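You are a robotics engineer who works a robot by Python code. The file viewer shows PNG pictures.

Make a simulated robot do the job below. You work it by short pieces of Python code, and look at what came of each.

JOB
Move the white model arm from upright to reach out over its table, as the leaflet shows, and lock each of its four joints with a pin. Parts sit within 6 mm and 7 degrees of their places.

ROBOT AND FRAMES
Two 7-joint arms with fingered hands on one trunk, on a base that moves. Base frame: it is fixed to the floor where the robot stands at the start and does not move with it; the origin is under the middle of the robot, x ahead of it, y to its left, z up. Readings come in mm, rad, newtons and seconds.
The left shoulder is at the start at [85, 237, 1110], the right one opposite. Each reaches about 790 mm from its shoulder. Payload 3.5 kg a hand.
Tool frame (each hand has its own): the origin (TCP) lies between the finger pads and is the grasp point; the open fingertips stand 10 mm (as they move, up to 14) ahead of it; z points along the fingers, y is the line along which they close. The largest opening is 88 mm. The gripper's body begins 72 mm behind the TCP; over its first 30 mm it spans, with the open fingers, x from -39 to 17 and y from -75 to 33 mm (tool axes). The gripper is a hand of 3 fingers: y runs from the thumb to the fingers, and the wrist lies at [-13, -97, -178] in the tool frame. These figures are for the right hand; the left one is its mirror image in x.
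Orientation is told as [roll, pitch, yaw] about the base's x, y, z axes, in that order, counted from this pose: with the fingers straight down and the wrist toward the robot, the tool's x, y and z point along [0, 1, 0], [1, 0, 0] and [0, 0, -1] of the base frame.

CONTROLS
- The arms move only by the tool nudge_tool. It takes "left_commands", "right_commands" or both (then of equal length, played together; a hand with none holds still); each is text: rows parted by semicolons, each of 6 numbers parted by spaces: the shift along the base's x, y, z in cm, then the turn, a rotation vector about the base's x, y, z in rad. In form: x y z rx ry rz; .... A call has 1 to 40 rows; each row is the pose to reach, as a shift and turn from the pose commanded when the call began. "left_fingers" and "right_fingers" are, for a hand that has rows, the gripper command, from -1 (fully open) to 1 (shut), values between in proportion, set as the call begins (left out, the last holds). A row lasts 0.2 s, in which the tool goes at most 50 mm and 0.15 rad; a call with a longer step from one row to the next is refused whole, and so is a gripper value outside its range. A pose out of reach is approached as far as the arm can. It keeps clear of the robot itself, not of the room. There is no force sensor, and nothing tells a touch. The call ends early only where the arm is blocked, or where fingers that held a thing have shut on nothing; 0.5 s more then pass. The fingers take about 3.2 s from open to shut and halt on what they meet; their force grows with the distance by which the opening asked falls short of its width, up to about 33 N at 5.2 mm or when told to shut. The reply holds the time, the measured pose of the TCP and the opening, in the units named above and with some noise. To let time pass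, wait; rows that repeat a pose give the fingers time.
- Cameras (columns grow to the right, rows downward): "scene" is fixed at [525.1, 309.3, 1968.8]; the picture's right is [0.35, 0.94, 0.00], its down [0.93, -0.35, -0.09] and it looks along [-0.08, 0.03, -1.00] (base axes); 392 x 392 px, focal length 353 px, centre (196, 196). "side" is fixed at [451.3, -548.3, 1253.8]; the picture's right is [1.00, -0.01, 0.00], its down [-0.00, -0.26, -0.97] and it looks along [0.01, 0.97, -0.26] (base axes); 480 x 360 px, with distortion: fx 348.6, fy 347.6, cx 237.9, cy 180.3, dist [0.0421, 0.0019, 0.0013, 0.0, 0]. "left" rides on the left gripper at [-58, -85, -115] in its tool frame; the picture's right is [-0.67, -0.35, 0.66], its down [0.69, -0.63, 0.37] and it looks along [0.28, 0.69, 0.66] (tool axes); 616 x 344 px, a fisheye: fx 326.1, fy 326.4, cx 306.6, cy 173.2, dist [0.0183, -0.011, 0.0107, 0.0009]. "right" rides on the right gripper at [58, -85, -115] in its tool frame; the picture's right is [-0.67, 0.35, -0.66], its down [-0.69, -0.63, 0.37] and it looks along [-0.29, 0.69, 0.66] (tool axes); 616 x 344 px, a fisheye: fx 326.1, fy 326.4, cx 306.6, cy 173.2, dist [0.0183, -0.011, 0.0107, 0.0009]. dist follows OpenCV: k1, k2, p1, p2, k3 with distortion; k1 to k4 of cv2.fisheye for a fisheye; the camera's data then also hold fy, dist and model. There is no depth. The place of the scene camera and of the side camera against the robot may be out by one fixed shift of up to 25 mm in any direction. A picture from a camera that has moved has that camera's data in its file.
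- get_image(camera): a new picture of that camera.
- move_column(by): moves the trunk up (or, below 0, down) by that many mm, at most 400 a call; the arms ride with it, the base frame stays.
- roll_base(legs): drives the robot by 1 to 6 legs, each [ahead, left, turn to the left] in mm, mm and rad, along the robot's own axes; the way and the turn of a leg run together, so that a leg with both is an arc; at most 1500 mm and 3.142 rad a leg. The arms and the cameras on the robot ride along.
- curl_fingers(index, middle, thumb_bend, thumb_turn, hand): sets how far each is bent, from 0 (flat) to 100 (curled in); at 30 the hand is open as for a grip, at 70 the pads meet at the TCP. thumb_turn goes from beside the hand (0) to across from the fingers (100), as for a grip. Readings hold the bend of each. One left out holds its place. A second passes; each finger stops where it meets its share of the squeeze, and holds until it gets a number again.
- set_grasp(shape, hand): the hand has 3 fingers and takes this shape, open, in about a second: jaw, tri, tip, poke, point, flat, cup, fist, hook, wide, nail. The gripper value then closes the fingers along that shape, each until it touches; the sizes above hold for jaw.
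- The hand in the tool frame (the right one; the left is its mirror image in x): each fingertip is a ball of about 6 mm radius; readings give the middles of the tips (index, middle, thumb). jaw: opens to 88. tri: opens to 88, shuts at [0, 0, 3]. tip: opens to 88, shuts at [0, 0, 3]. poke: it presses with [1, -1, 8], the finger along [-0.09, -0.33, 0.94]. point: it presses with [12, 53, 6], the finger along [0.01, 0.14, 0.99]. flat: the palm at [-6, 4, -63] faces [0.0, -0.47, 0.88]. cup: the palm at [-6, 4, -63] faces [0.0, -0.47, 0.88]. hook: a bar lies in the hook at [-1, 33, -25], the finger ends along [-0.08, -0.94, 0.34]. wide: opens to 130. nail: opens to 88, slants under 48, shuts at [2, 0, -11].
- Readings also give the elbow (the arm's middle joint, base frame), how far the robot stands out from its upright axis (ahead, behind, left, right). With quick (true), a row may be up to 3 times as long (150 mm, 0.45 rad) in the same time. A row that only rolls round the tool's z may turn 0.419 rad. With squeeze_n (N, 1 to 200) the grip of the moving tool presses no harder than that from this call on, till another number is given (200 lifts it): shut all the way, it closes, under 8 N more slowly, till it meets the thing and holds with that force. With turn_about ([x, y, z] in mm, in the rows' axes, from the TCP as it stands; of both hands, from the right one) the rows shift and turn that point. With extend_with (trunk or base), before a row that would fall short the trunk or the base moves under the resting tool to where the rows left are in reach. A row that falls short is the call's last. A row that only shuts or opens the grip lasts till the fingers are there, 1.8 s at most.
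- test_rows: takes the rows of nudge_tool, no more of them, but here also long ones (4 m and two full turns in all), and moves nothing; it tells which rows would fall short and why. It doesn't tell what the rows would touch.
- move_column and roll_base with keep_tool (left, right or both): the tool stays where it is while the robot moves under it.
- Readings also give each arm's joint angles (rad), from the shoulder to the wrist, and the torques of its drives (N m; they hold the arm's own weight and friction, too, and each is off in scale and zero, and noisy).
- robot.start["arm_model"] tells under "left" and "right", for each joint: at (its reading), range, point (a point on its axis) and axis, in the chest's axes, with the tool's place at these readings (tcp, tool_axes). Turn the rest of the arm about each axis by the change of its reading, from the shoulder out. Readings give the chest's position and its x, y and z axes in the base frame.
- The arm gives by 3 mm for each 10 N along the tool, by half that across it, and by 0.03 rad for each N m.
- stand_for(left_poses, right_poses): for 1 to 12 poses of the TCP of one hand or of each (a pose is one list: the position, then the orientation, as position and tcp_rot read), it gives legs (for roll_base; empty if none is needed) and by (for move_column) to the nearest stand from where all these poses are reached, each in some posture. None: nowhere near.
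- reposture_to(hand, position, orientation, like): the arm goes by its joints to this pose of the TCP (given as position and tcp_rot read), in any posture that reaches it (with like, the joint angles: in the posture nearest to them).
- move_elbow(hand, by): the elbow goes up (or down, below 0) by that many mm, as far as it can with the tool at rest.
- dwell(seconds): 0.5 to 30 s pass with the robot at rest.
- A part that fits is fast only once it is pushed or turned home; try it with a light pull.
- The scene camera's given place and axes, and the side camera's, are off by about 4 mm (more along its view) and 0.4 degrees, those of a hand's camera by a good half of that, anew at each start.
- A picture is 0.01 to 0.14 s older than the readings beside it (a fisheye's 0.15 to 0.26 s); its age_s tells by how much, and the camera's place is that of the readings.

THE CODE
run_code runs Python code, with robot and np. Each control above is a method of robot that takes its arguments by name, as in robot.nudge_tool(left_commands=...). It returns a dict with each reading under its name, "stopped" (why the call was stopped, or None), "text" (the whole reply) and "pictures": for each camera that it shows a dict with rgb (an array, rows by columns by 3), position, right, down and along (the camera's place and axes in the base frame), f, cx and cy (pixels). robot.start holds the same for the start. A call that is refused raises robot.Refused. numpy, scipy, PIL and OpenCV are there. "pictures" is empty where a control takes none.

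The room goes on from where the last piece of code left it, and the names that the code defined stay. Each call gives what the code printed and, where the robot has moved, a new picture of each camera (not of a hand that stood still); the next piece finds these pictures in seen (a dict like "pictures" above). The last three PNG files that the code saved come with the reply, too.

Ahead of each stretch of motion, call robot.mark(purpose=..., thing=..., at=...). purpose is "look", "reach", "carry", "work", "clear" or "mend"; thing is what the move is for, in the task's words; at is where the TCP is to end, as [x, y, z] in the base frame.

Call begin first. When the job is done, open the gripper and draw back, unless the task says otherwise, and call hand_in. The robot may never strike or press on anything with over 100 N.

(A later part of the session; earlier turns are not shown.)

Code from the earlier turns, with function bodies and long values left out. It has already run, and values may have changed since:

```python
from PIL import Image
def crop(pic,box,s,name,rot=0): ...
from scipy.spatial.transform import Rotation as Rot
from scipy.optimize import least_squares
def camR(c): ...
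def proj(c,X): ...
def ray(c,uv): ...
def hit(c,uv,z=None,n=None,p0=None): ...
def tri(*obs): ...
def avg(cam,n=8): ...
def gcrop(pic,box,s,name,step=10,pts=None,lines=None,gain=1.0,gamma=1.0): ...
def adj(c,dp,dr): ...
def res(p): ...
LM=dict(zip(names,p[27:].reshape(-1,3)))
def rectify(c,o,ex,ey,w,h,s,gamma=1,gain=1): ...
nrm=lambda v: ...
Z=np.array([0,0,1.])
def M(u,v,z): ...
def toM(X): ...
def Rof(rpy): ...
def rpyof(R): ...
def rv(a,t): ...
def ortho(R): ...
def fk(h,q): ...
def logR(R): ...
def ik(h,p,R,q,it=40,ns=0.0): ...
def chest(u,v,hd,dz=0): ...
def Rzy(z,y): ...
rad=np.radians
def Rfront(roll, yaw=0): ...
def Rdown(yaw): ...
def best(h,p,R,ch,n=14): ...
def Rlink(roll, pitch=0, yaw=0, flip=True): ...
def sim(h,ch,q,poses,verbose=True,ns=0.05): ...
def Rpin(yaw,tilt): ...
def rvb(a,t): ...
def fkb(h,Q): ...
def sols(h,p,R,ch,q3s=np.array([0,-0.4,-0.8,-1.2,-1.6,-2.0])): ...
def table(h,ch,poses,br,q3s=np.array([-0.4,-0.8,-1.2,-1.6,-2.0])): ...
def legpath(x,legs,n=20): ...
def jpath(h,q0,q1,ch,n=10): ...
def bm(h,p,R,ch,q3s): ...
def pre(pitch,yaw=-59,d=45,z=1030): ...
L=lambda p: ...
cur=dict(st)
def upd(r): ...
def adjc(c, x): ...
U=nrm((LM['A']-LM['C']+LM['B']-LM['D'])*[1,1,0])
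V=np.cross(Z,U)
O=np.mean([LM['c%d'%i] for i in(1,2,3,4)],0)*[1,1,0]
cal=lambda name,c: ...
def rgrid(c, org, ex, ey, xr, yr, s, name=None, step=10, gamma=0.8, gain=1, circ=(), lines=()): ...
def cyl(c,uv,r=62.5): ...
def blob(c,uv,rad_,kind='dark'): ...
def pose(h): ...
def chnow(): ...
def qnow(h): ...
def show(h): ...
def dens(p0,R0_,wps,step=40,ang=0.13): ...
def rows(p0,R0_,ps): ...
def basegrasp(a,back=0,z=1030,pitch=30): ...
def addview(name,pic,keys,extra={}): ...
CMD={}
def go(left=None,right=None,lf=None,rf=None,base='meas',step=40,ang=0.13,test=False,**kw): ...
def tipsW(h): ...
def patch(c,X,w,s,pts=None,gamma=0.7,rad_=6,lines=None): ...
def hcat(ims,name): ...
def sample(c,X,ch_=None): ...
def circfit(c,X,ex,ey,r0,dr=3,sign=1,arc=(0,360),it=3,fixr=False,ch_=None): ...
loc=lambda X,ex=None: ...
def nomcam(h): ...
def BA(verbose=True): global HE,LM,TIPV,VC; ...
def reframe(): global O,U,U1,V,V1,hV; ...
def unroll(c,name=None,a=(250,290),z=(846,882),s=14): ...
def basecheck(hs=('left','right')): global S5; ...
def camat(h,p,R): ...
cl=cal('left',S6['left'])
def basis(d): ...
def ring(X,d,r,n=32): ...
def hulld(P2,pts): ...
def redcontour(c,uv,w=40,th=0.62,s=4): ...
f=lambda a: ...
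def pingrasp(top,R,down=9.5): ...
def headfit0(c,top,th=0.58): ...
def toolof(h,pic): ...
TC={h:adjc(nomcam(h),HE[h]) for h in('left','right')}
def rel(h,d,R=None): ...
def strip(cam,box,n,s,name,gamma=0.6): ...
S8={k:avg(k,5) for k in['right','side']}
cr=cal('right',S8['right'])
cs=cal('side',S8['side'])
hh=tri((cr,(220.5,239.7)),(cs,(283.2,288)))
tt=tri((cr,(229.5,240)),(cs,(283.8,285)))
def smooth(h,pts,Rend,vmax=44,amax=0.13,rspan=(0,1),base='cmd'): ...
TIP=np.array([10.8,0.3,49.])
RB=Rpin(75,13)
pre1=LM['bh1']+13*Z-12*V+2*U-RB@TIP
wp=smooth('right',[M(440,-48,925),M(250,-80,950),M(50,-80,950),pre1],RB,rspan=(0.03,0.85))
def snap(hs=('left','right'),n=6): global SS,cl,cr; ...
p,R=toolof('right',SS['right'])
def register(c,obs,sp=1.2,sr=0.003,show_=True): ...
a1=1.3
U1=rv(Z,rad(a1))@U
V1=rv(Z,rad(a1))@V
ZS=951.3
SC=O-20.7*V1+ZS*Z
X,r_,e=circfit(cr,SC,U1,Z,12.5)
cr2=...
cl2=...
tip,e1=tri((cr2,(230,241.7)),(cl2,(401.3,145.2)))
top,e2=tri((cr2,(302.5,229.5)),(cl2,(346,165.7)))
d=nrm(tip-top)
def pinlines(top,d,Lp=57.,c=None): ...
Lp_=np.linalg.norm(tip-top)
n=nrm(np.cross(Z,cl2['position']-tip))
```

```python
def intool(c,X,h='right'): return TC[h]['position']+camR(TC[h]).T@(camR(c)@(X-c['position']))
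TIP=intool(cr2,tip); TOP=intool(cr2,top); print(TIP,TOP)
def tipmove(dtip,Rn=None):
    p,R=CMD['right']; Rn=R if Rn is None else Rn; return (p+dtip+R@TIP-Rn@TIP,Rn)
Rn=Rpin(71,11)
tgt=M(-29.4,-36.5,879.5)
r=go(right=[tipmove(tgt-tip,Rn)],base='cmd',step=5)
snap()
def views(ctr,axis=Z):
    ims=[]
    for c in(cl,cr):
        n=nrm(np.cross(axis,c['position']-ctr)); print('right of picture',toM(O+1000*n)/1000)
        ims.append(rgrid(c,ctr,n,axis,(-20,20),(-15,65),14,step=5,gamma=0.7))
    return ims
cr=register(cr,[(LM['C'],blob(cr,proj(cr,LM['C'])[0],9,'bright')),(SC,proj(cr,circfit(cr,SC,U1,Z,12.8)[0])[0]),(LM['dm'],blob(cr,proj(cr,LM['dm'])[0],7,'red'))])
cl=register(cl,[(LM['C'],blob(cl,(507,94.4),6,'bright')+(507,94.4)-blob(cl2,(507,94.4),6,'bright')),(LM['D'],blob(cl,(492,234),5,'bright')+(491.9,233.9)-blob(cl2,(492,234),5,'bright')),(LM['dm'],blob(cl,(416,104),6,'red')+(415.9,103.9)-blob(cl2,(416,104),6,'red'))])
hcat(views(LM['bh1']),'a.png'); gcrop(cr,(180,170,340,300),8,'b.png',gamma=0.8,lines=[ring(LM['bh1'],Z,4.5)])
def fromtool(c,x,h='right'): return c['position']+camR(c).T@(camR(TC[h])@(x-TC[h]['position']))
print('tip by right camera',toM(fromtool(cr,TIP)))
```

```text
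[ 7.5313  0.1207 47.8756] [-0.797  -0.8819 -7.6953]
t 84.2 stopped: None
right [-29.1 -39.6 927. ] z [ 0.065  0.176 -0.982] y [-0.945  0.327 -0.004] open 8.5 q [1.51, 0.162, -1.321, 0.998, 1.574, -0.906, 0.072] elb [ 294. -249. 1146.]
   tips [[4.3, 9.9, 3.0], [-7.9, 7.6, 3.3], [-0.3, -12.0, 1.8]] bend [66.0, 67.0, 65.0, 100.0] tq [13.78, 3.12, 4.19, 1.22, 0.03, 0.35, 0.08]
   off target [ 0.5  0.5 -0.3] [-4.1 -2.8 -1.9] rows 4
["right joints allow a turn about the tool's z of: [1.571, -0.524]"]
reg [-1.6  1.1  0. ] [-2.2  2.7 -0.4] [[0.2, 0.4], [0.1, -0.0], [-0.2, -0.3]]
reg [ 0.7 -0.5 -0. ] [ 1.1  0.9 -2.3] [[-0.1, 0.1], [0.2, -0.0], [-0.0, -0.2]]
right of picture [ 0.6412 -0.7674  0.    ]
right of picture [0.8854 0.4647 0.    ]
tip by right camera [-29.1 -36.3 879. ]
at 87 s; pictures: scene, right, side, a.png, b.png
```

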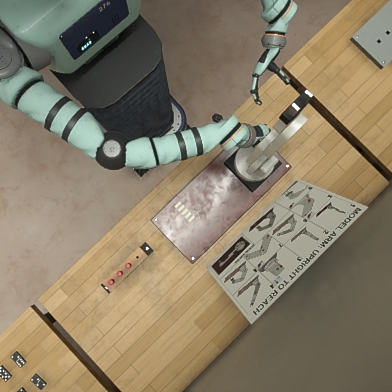

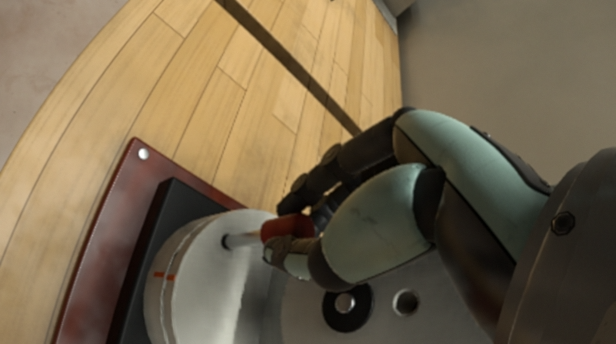

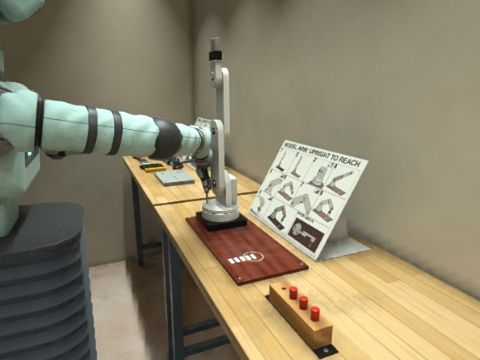

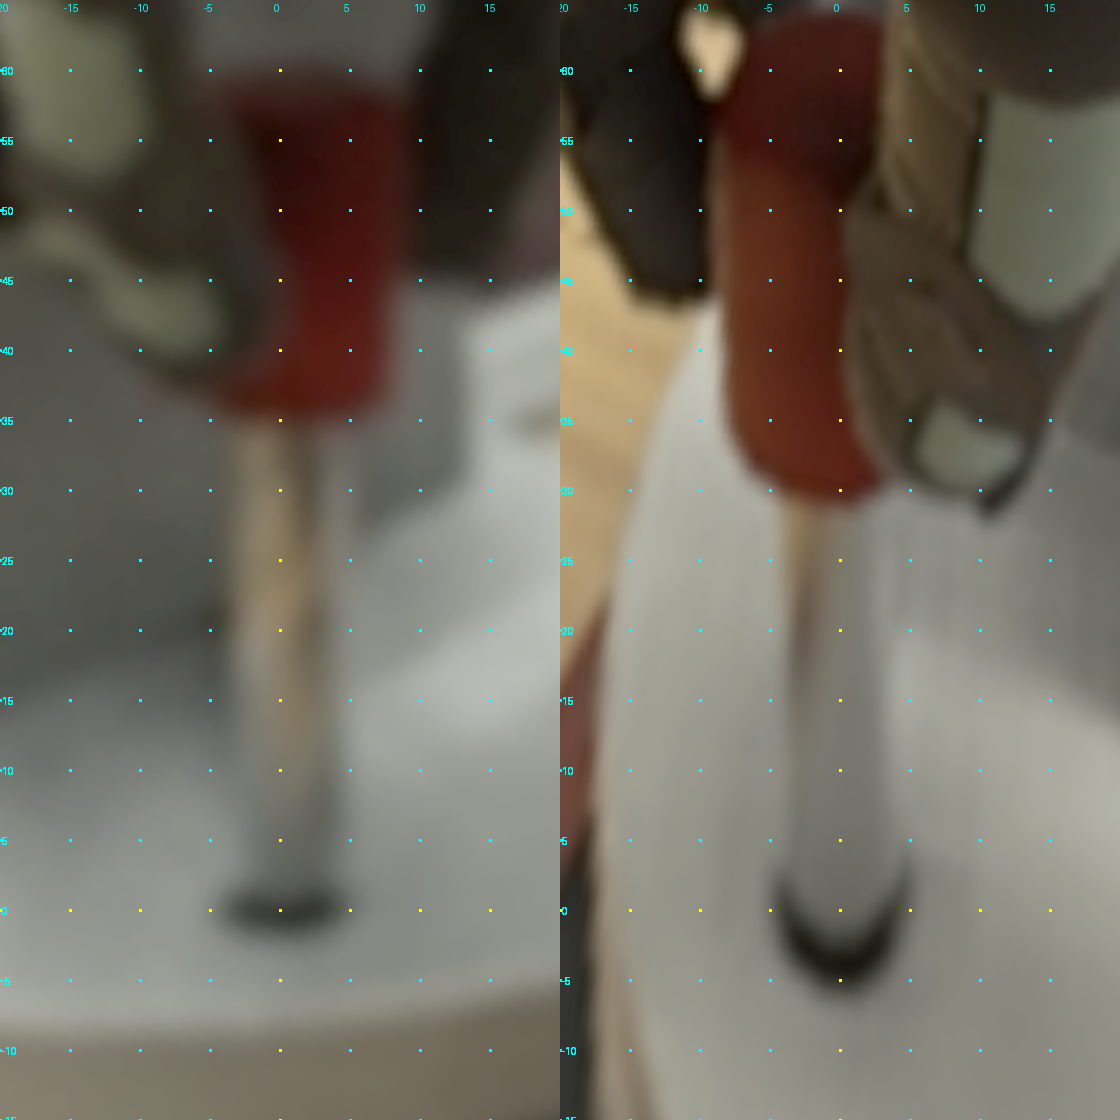

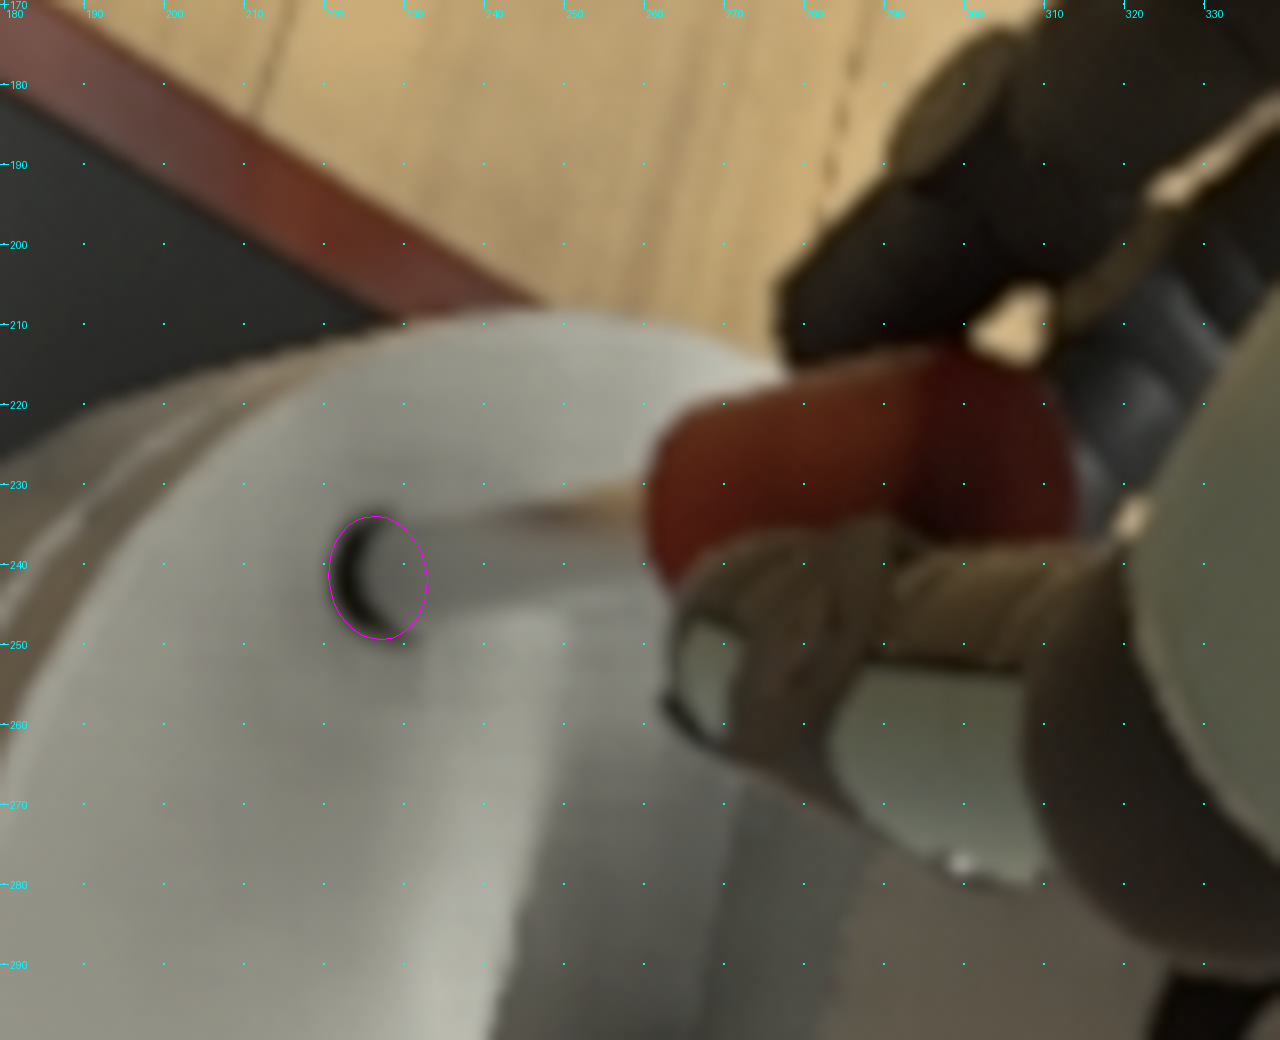

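```python
robot.mark(purpose='work',thing='first pin, into the base joint',at=L(CMD['right'][0]-37*Z))
dl=-0.5*U+1.2*V
r=go(right=[rel('right',dl*f-dz*Z) for f,dz in[(0.3,3),(0.6,7),(1,11),(1,15),(1,19),(1,23)]],base='cmd')
def basepin():
    global cl,cr
    snap(n=4); cl=dict(clk,rgb=cl['rgb'])
    cr=register(cr,[(LM['C'],blob(cr,proj(cr,LM['C'])[0],10,'bright')),(LM['dm'],blob(cr,proj(cr,LM['dm'])[0],7,'red'))])
    hcat(views(LM['bh1']),'a.png'); gcrop(cr,(180,170,340,300),8,'b.png',gamma=0.8); unroll(cr); print('tip by right camera',toM(fromtool(cr,TIP)))
clk=cl; basepin()
```

```text
t 89.4 stopped: None
right [-28.4 -36.5 905. ] z [ 0.066  0.178 -0.982] y [-0.945  0.327 -0.004] open 7.8 q [1.471, 0.127, -1.325, 0.939, 1.553, -0.869, 0.021] elb [ 288. -257. 1136.]
   tips [[6.1, 10.0, 3.5], [-7.9, 7.6, 3.3], [0.3, -11.7, 2.5]] bend [67.0, 67.0, 65.0, 100.0] tq [14.01, 3.12, 3.64, 1.37, -0.04, 0.27, 0.08]
   off target [1.7 2.3 0.7] [-2.2 -3.5 -1.9] rows 6
["right joints allow a turn about the tool's z of: [1.571, -0.349]"]
reg [-2.4  1.3 -0.1] [-0.9  6.5  4.6] [[0.5, 0.1], [-0.3, -0.1]]
right of picture [ 0.6412 -0.7674  0.    ]
right of picture [0.8798 0.4754 0.    ]
marks: disc 271.09 drum 269.91 diff 1.18
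tip by right camera [-29.4 -34.1 855.1]
at 92 s; pictures: scene, right, side, a.png, b.png
```

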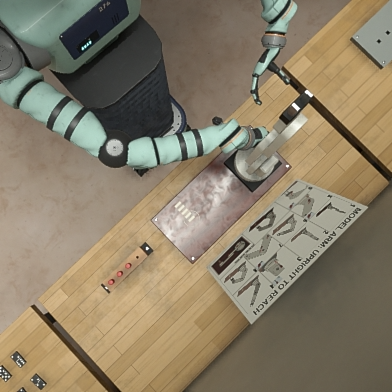

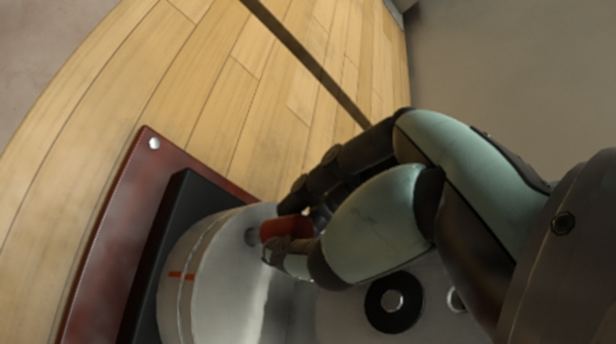

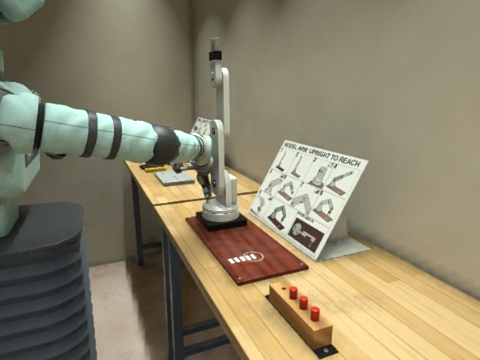

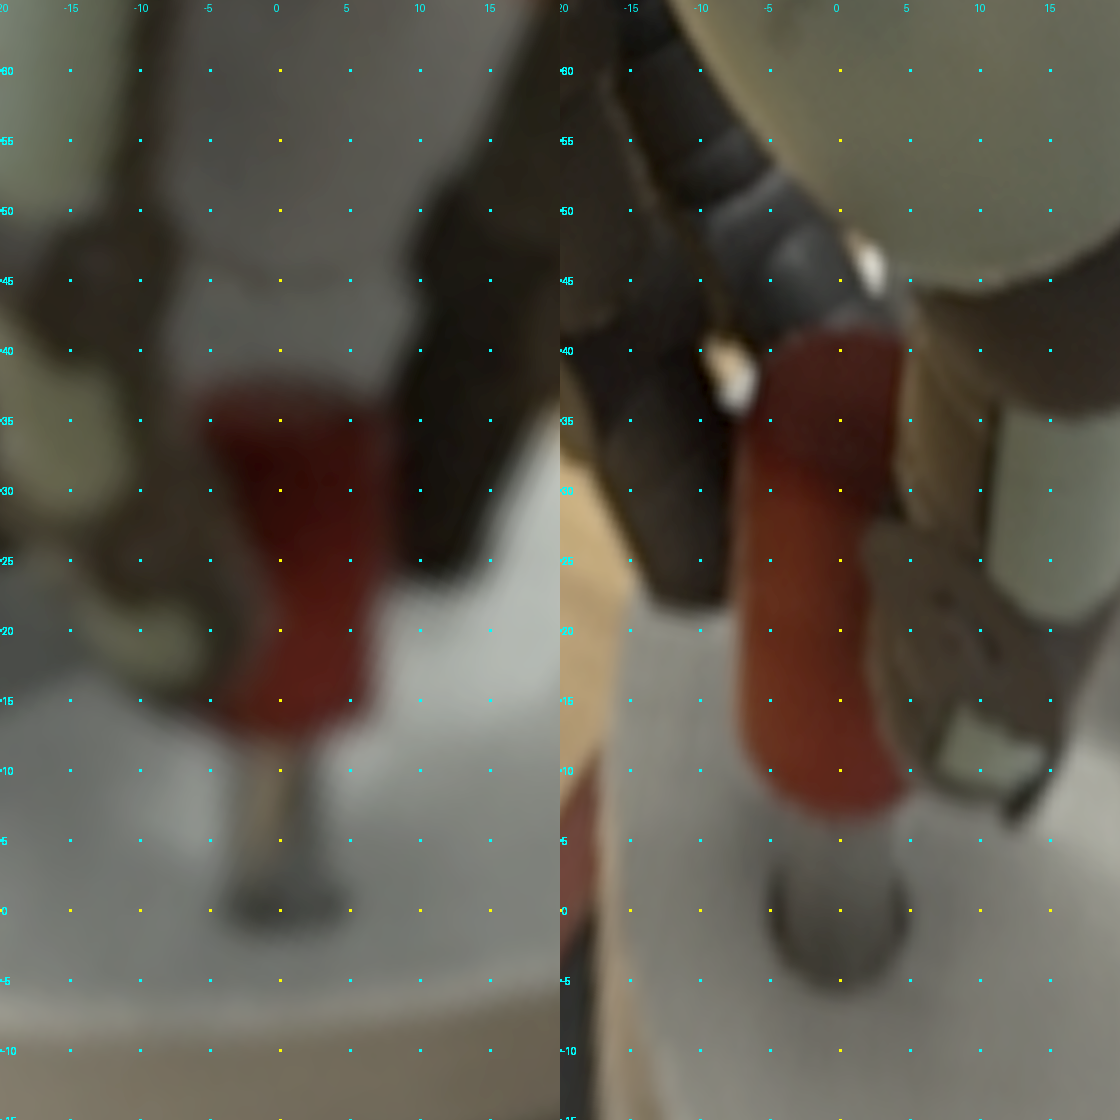

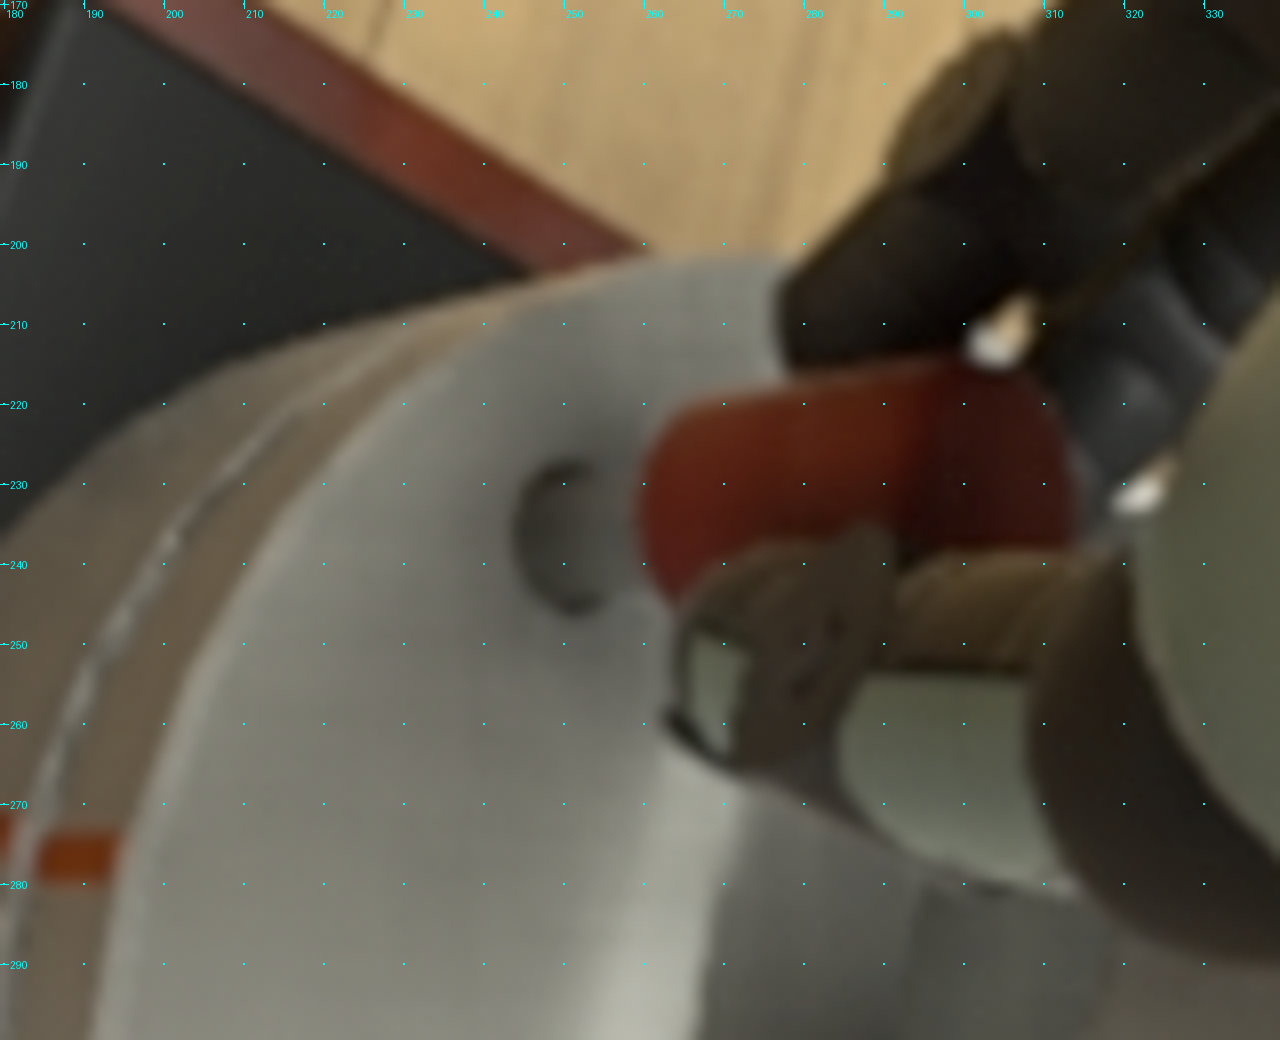

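```python
r=go(right=[rel('right',(-0.6*U-0.8*V)*min(1,dz/8)-dz*Z) for dz in(4,8,11,13.5,15.5,17)],base='cmd')
basepin()
```

```text
t 95.6 stopped: None
right [-31.1 -37.5 889.3] z [ 0.064  0.179 -0.982] y [-0.945  0.327 -0.002] open 8.2 q [1.447, 0.106, -1.33, 0.911, 1.534, -0.843, -0.002] elb [ 286. -255. 1125.]
   tips [[4.7, 9.6, 3.1], [-7.9, 7.6, 3.3], [0.0, -12.5, 2.2]] bend [67.0, 68.0, 65.0, 100.0] tq [11.65, 2.15, 2.88, 1.3, 0.16, 0.02, 0.07]
   off target [-0.3  2.1  2. ] [-1.6 -1.6 -1.8] rows 6
["right joints allow a turn about the tool's z of: [1.396, -0.349]"]
reg [-1.5  1.2 -0.7] [-1.6  5.4  4.1] [[0.5, 0.1], [-0.3, -0.0]]
right of picture [ 0.6412 -0.7674  0.    ]
right of picture [0.885  0.4655 0.    ]
marks: disc 270.96 drum 269.92 diff 1.04
tip by right camera [-30.5 -35.  840. ]
at 98 s; pictures: scene, right, side, a.png, b.png
```

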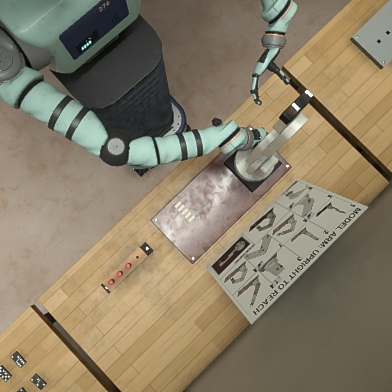

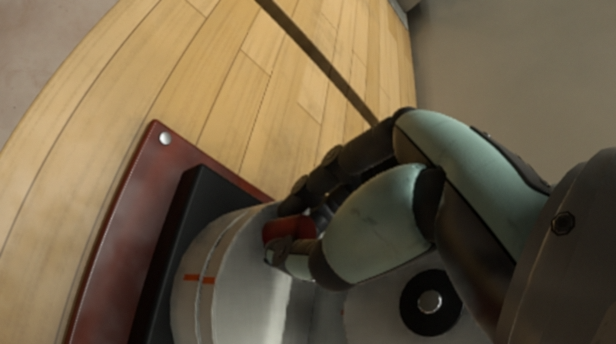

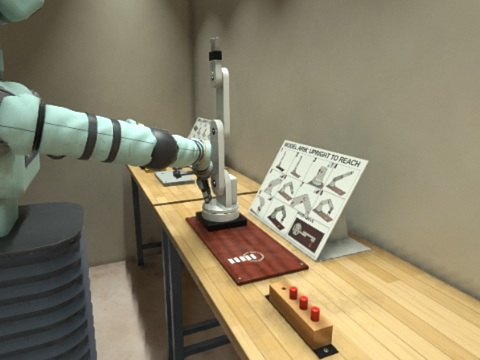

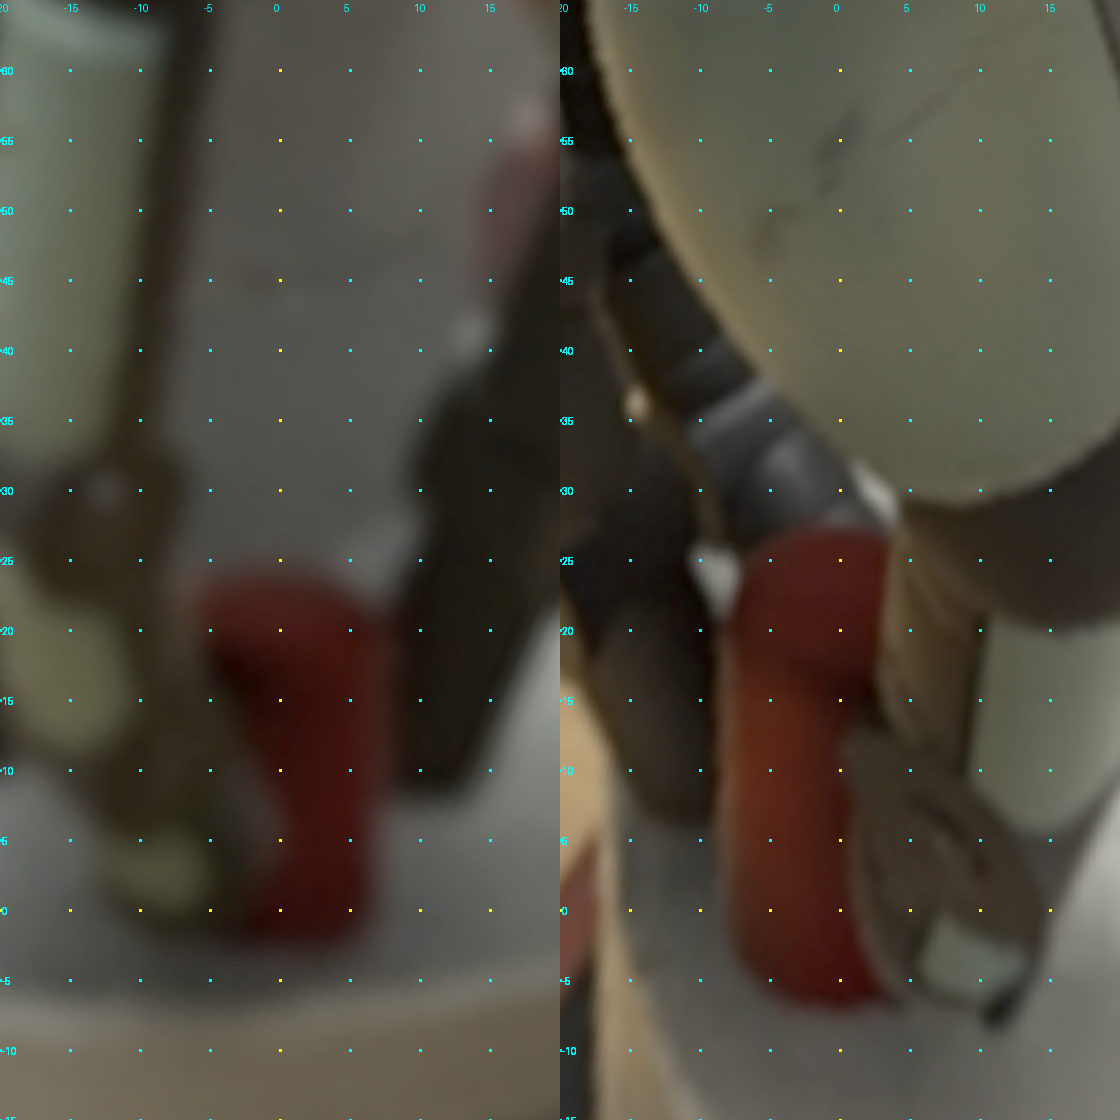

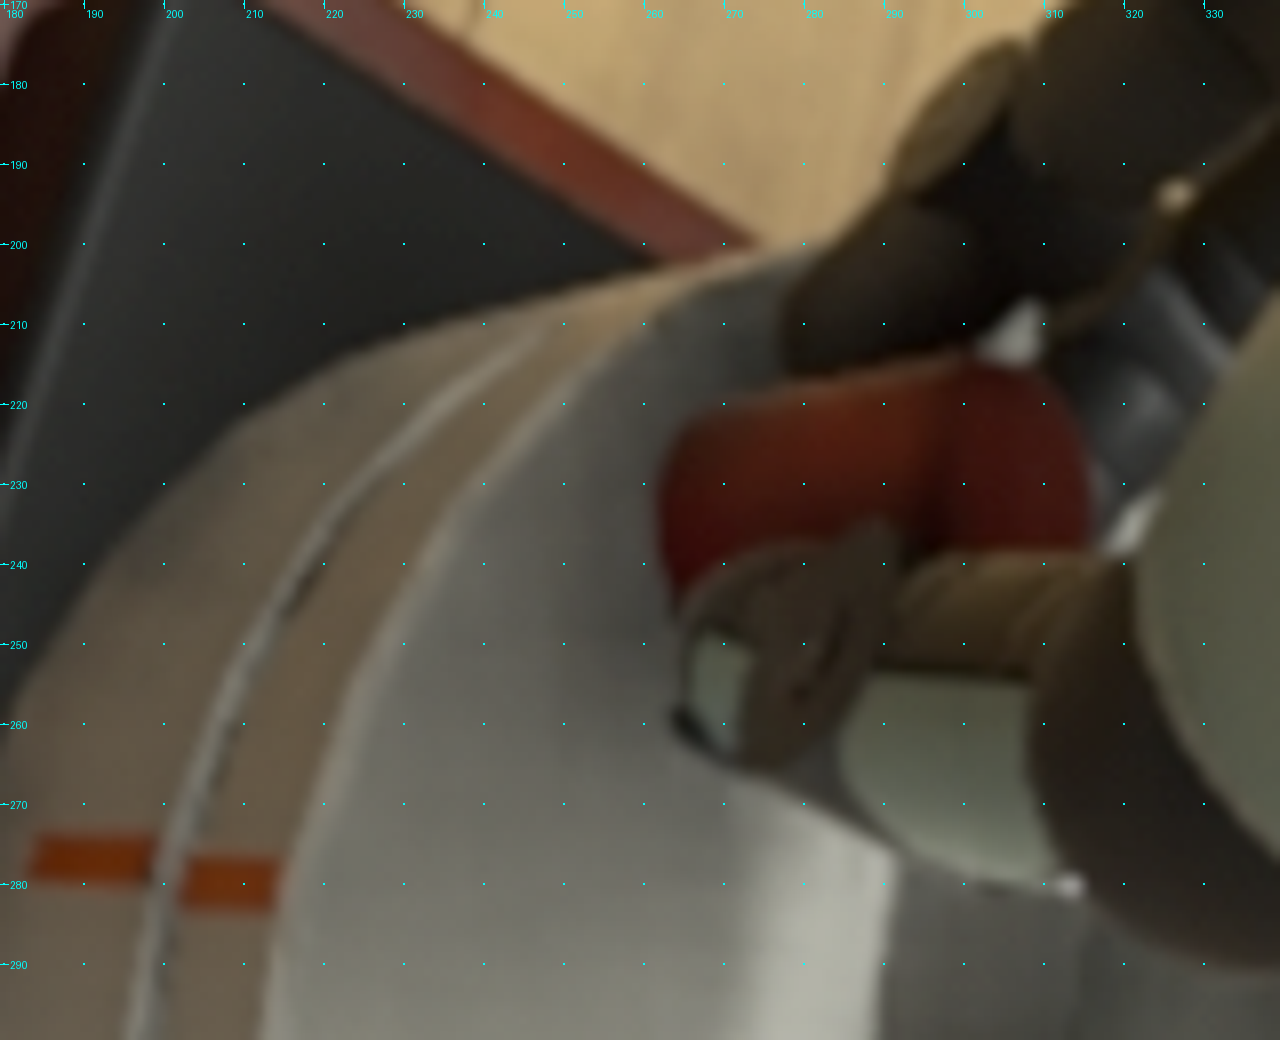

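```python
im0=cl['rgb'].copy()
r=go(right=[rel('right',-2.5*Z)],base='cmd'); snap(n=3); im1=cl['rgb'].copy(); ir1=cr
r=go(right=[rel('right',4*Z),rel('right',7.5*Z)],base='cmd'); snap(n=3); im2=cl['rgb'].copy()
n_=nrm(np.cross(Z,clk['position']-LM['bh1']))
hcat([rgrid(dict(clk,rgb=i),LM['bh1'],n_,Z,(-20,20),(-10,35),12,step=5,gamma=0.6) for i in(im0,im1,im2)],'a.png')
def crops(cs,box,s,name,gamma=0.7):
    ims=[]
    for c in cs: gcrop(c,box,s,'/tmp/p.bmp',gamma=gamma); ims.append(Image.open('/tmp/p.bmp').copy())
    hcat(ims,name)
crops([ir1,cr],(240,190,340,280),7,'b.png')
```

```text
t 100.3 stopped: None
right [-29.8 -38.8 889.3] z [ 0.061  0.182 -0.981] y [-0.945  0.327  0.002] open 8.2 q [1.443, 0.105, -1.33, 0.908, 1.532, -0.841, -0.005] elb [ 284. -259. 1123.]
   tips [[4.7, 9.6, 3.1], [-9.7, 8.0, 2.9], [-1.0, -11.8, 2.0]] bend [67.0, 68.0, 65.0, 100.0] tq [9.61, 1.59, 1.82, 0.99, 0.19, -0.32, 0.04]
   off target [1.  0.8 4.5] [ 1.6  1.6 -1.8] rows 1
["right joints allow a turn about the tool's z of: [1.396, -0.349]"]
t 103.1 stopped: None
right [-29.6 -38.6 892. ] z [ 0.066  0.178 -0.982] y [-0.945  0.327 -0.004] open 9.1 q [1.452, 0.113, -1.33, 0.927, 1.531, -0.852, 0.014] elb [ 288. -258. 1126.]
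   tips [[4.7, 9.6, 3.1], [-9.2, 8.6, 4.0], [0.0, -12.7, 1.7]] bend [67.0, 68.0, 64.0, 100.0] tq [14.03, 1.74, 4.25, 1.69, 0.27, 0.42, 0.07]
   off target [ 1.1  1.1 -0.3] [-2.2 -3.5 -1.9] rows 2
["right joints allow a turn about the tool's z of: [1.396, -0.349]"]
at 105 s; pictures: scene, right, side, a.png, b.png
```

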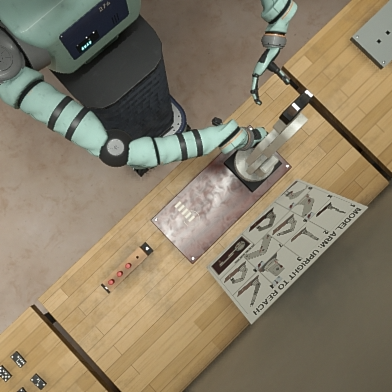

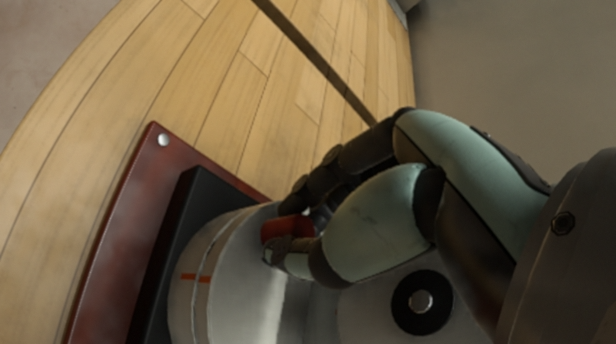

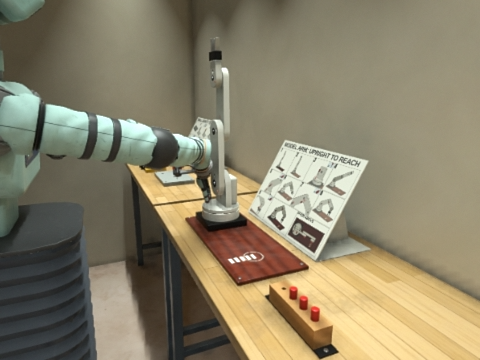

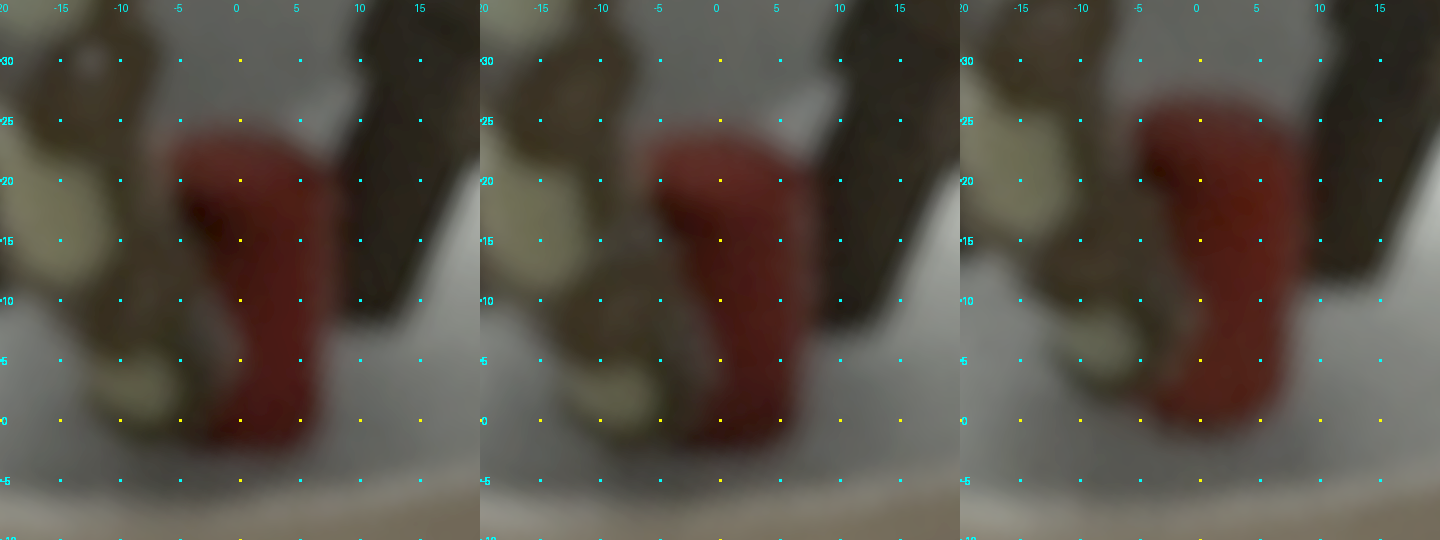

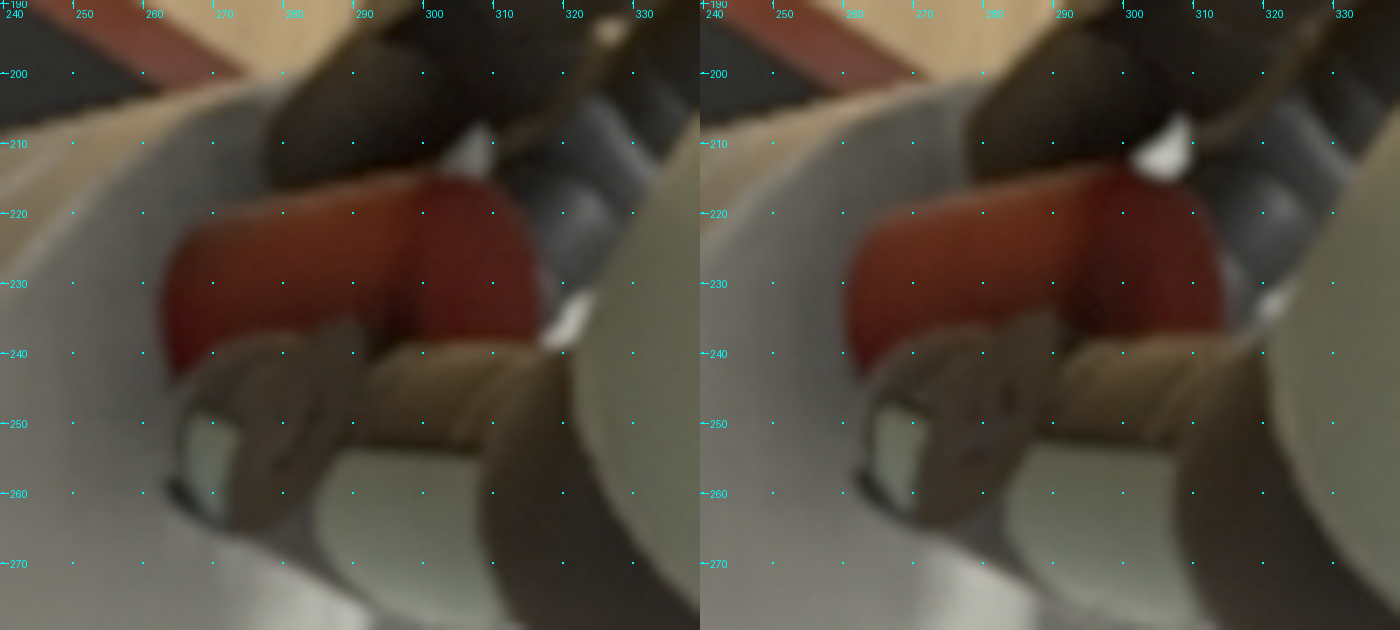

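```python
def force(h,tq0,tq1):
    t,R,P,A=fk(h,qnow(h)); J=np.cross(A,t-P)/1000; w=1/np.array([.4,.4,.3,.3,.08,.08,.03]); F=np.linalg.lstsq(J*w[:,None],(np.array(tq1)-tq0)*w,rcond=None)[0]; return toM(O+chnow()[1]@F)
tq0=np.array([13.8,2.7,3.9,1.4,0.08,0.34,0.08])
r=go(right=[rel('right',-dz*Z) for dz in(3,6,9,11,13,13)],base='cmd',squeeze_n=15); print('force',force('right',tq0,cur['right_joint torques']))
snap(n=3); im1=cl['rgb'].copy(); ir1=cr
hcat([rgrid(dict(clk,rgb=i),LM['bh1'],n_,Z,(-20,20),(-10,35),12,step=5,gamma=0.6) for i in(im0,im1)],'a.png'); crops([ir1],(170,190,340,300),7,'b.png')
```

```text
t 108.2 stopped: None
right [-29.6 -39.5 886.8] z [ 0.059  0.182 -0.982] y [-0.944  0.329  0.004] open 8.9 q [1.436, 0.099, -1.325, 0.897, 1.529, -0.836, -0.016] elb [ 284. -259. 1124.]
   tips [[5.6, 8.9, 3.2], [-9.3, 8.4, 2.9], [-1.0, -11.2, 2.8]] bend [68.0, 68.0, 64.0, 100.0] tq [5.15, 0.8, -1.13, 0.69, 0.39, -1.2, 0.04]
   off target [1.1 0.1 7.5] [ 1.3  3.8 -3.8] rows 6
["right joints allow a turn about the tool's z of: [1.222, -0.349]"]
force [  0.5  -2.1 -16.5]
at 110 s; pictures: scene, right, side, a.png, b.png
```

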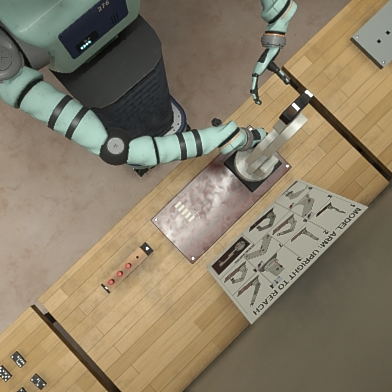

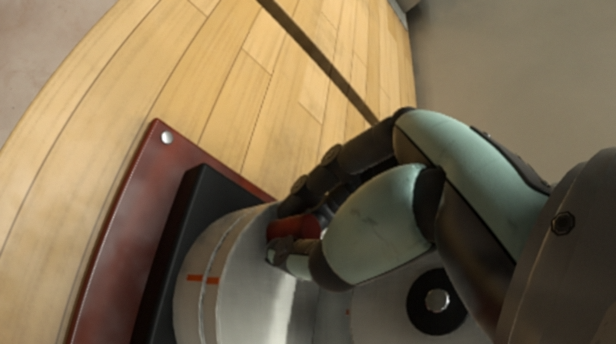

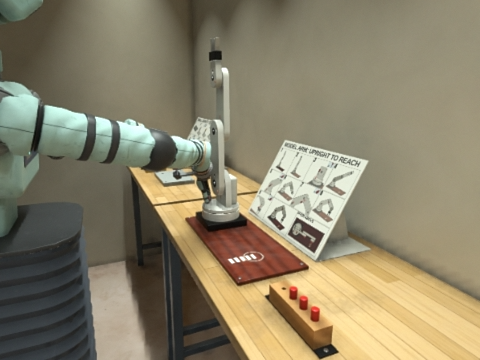

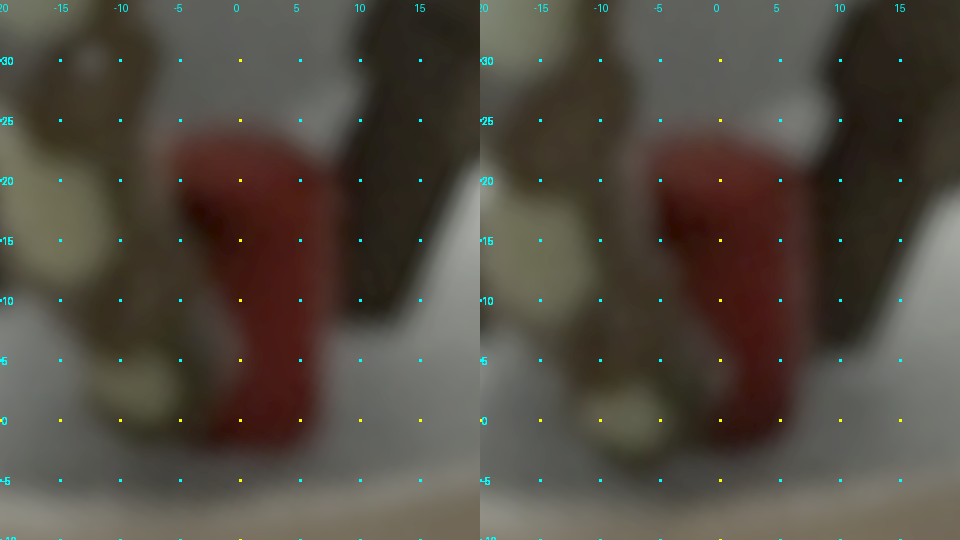

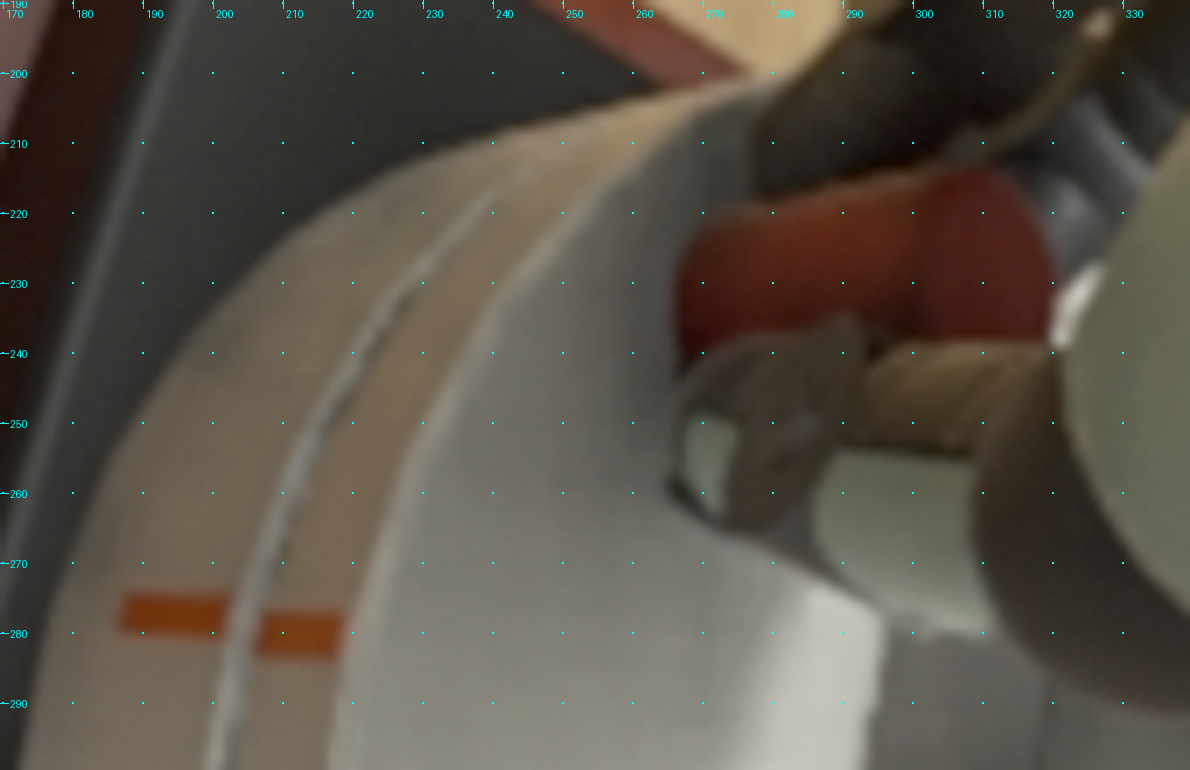

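```python
r=go(right=[rel('right',5*Z),rel('right',9*Z),rel('right',10.7*Z)],base='cmd',squeeze_n=10); print('force',force('right',tq0,cur['right_joint torques']))
snap(n=3); im2=cl['rgb'].copy()
hcat([rgrid(dict(clk,rgb=i),LM['bh1'],n_,Z,(-20,20),(-10,35),12,step=5,gamma=0.6) for i in(im1,im2)],'a.png'); crops([ir1,cr],(240,190,340,280),7,'b.png')
```

```text
t 113.0 stopped: None
right [-28.  -37.5 891.2] z [ 0.066  0.177 -0.982] y [-0.945  0.327 -0.004] open 8.2 q [1.445, 0.113, -1.323, 0.923, 1.529, -0.853, 0.005] elb [ 286. -256. 1125.]
   tips [[6.1, 11.0, 3.1], [-9.6, 7.2, 3.1], [3.1, -10.7, 1.8]] bend [65.0, 69.0, 65.0, 100.0] tq [13.78, 2.97, 4.06, 1.46, 0.11, 0.31, -0.02]
   off target [2.7 2.1 1.2] [-3.2 -3.1 -1.9] rows 3
["right joints allow a turn about the tool's z of: [1.396, -0.349]"]
force [0.4 0.1 0.3]
at 115 s; pictures: scene, right, side, a.png, b.png
```

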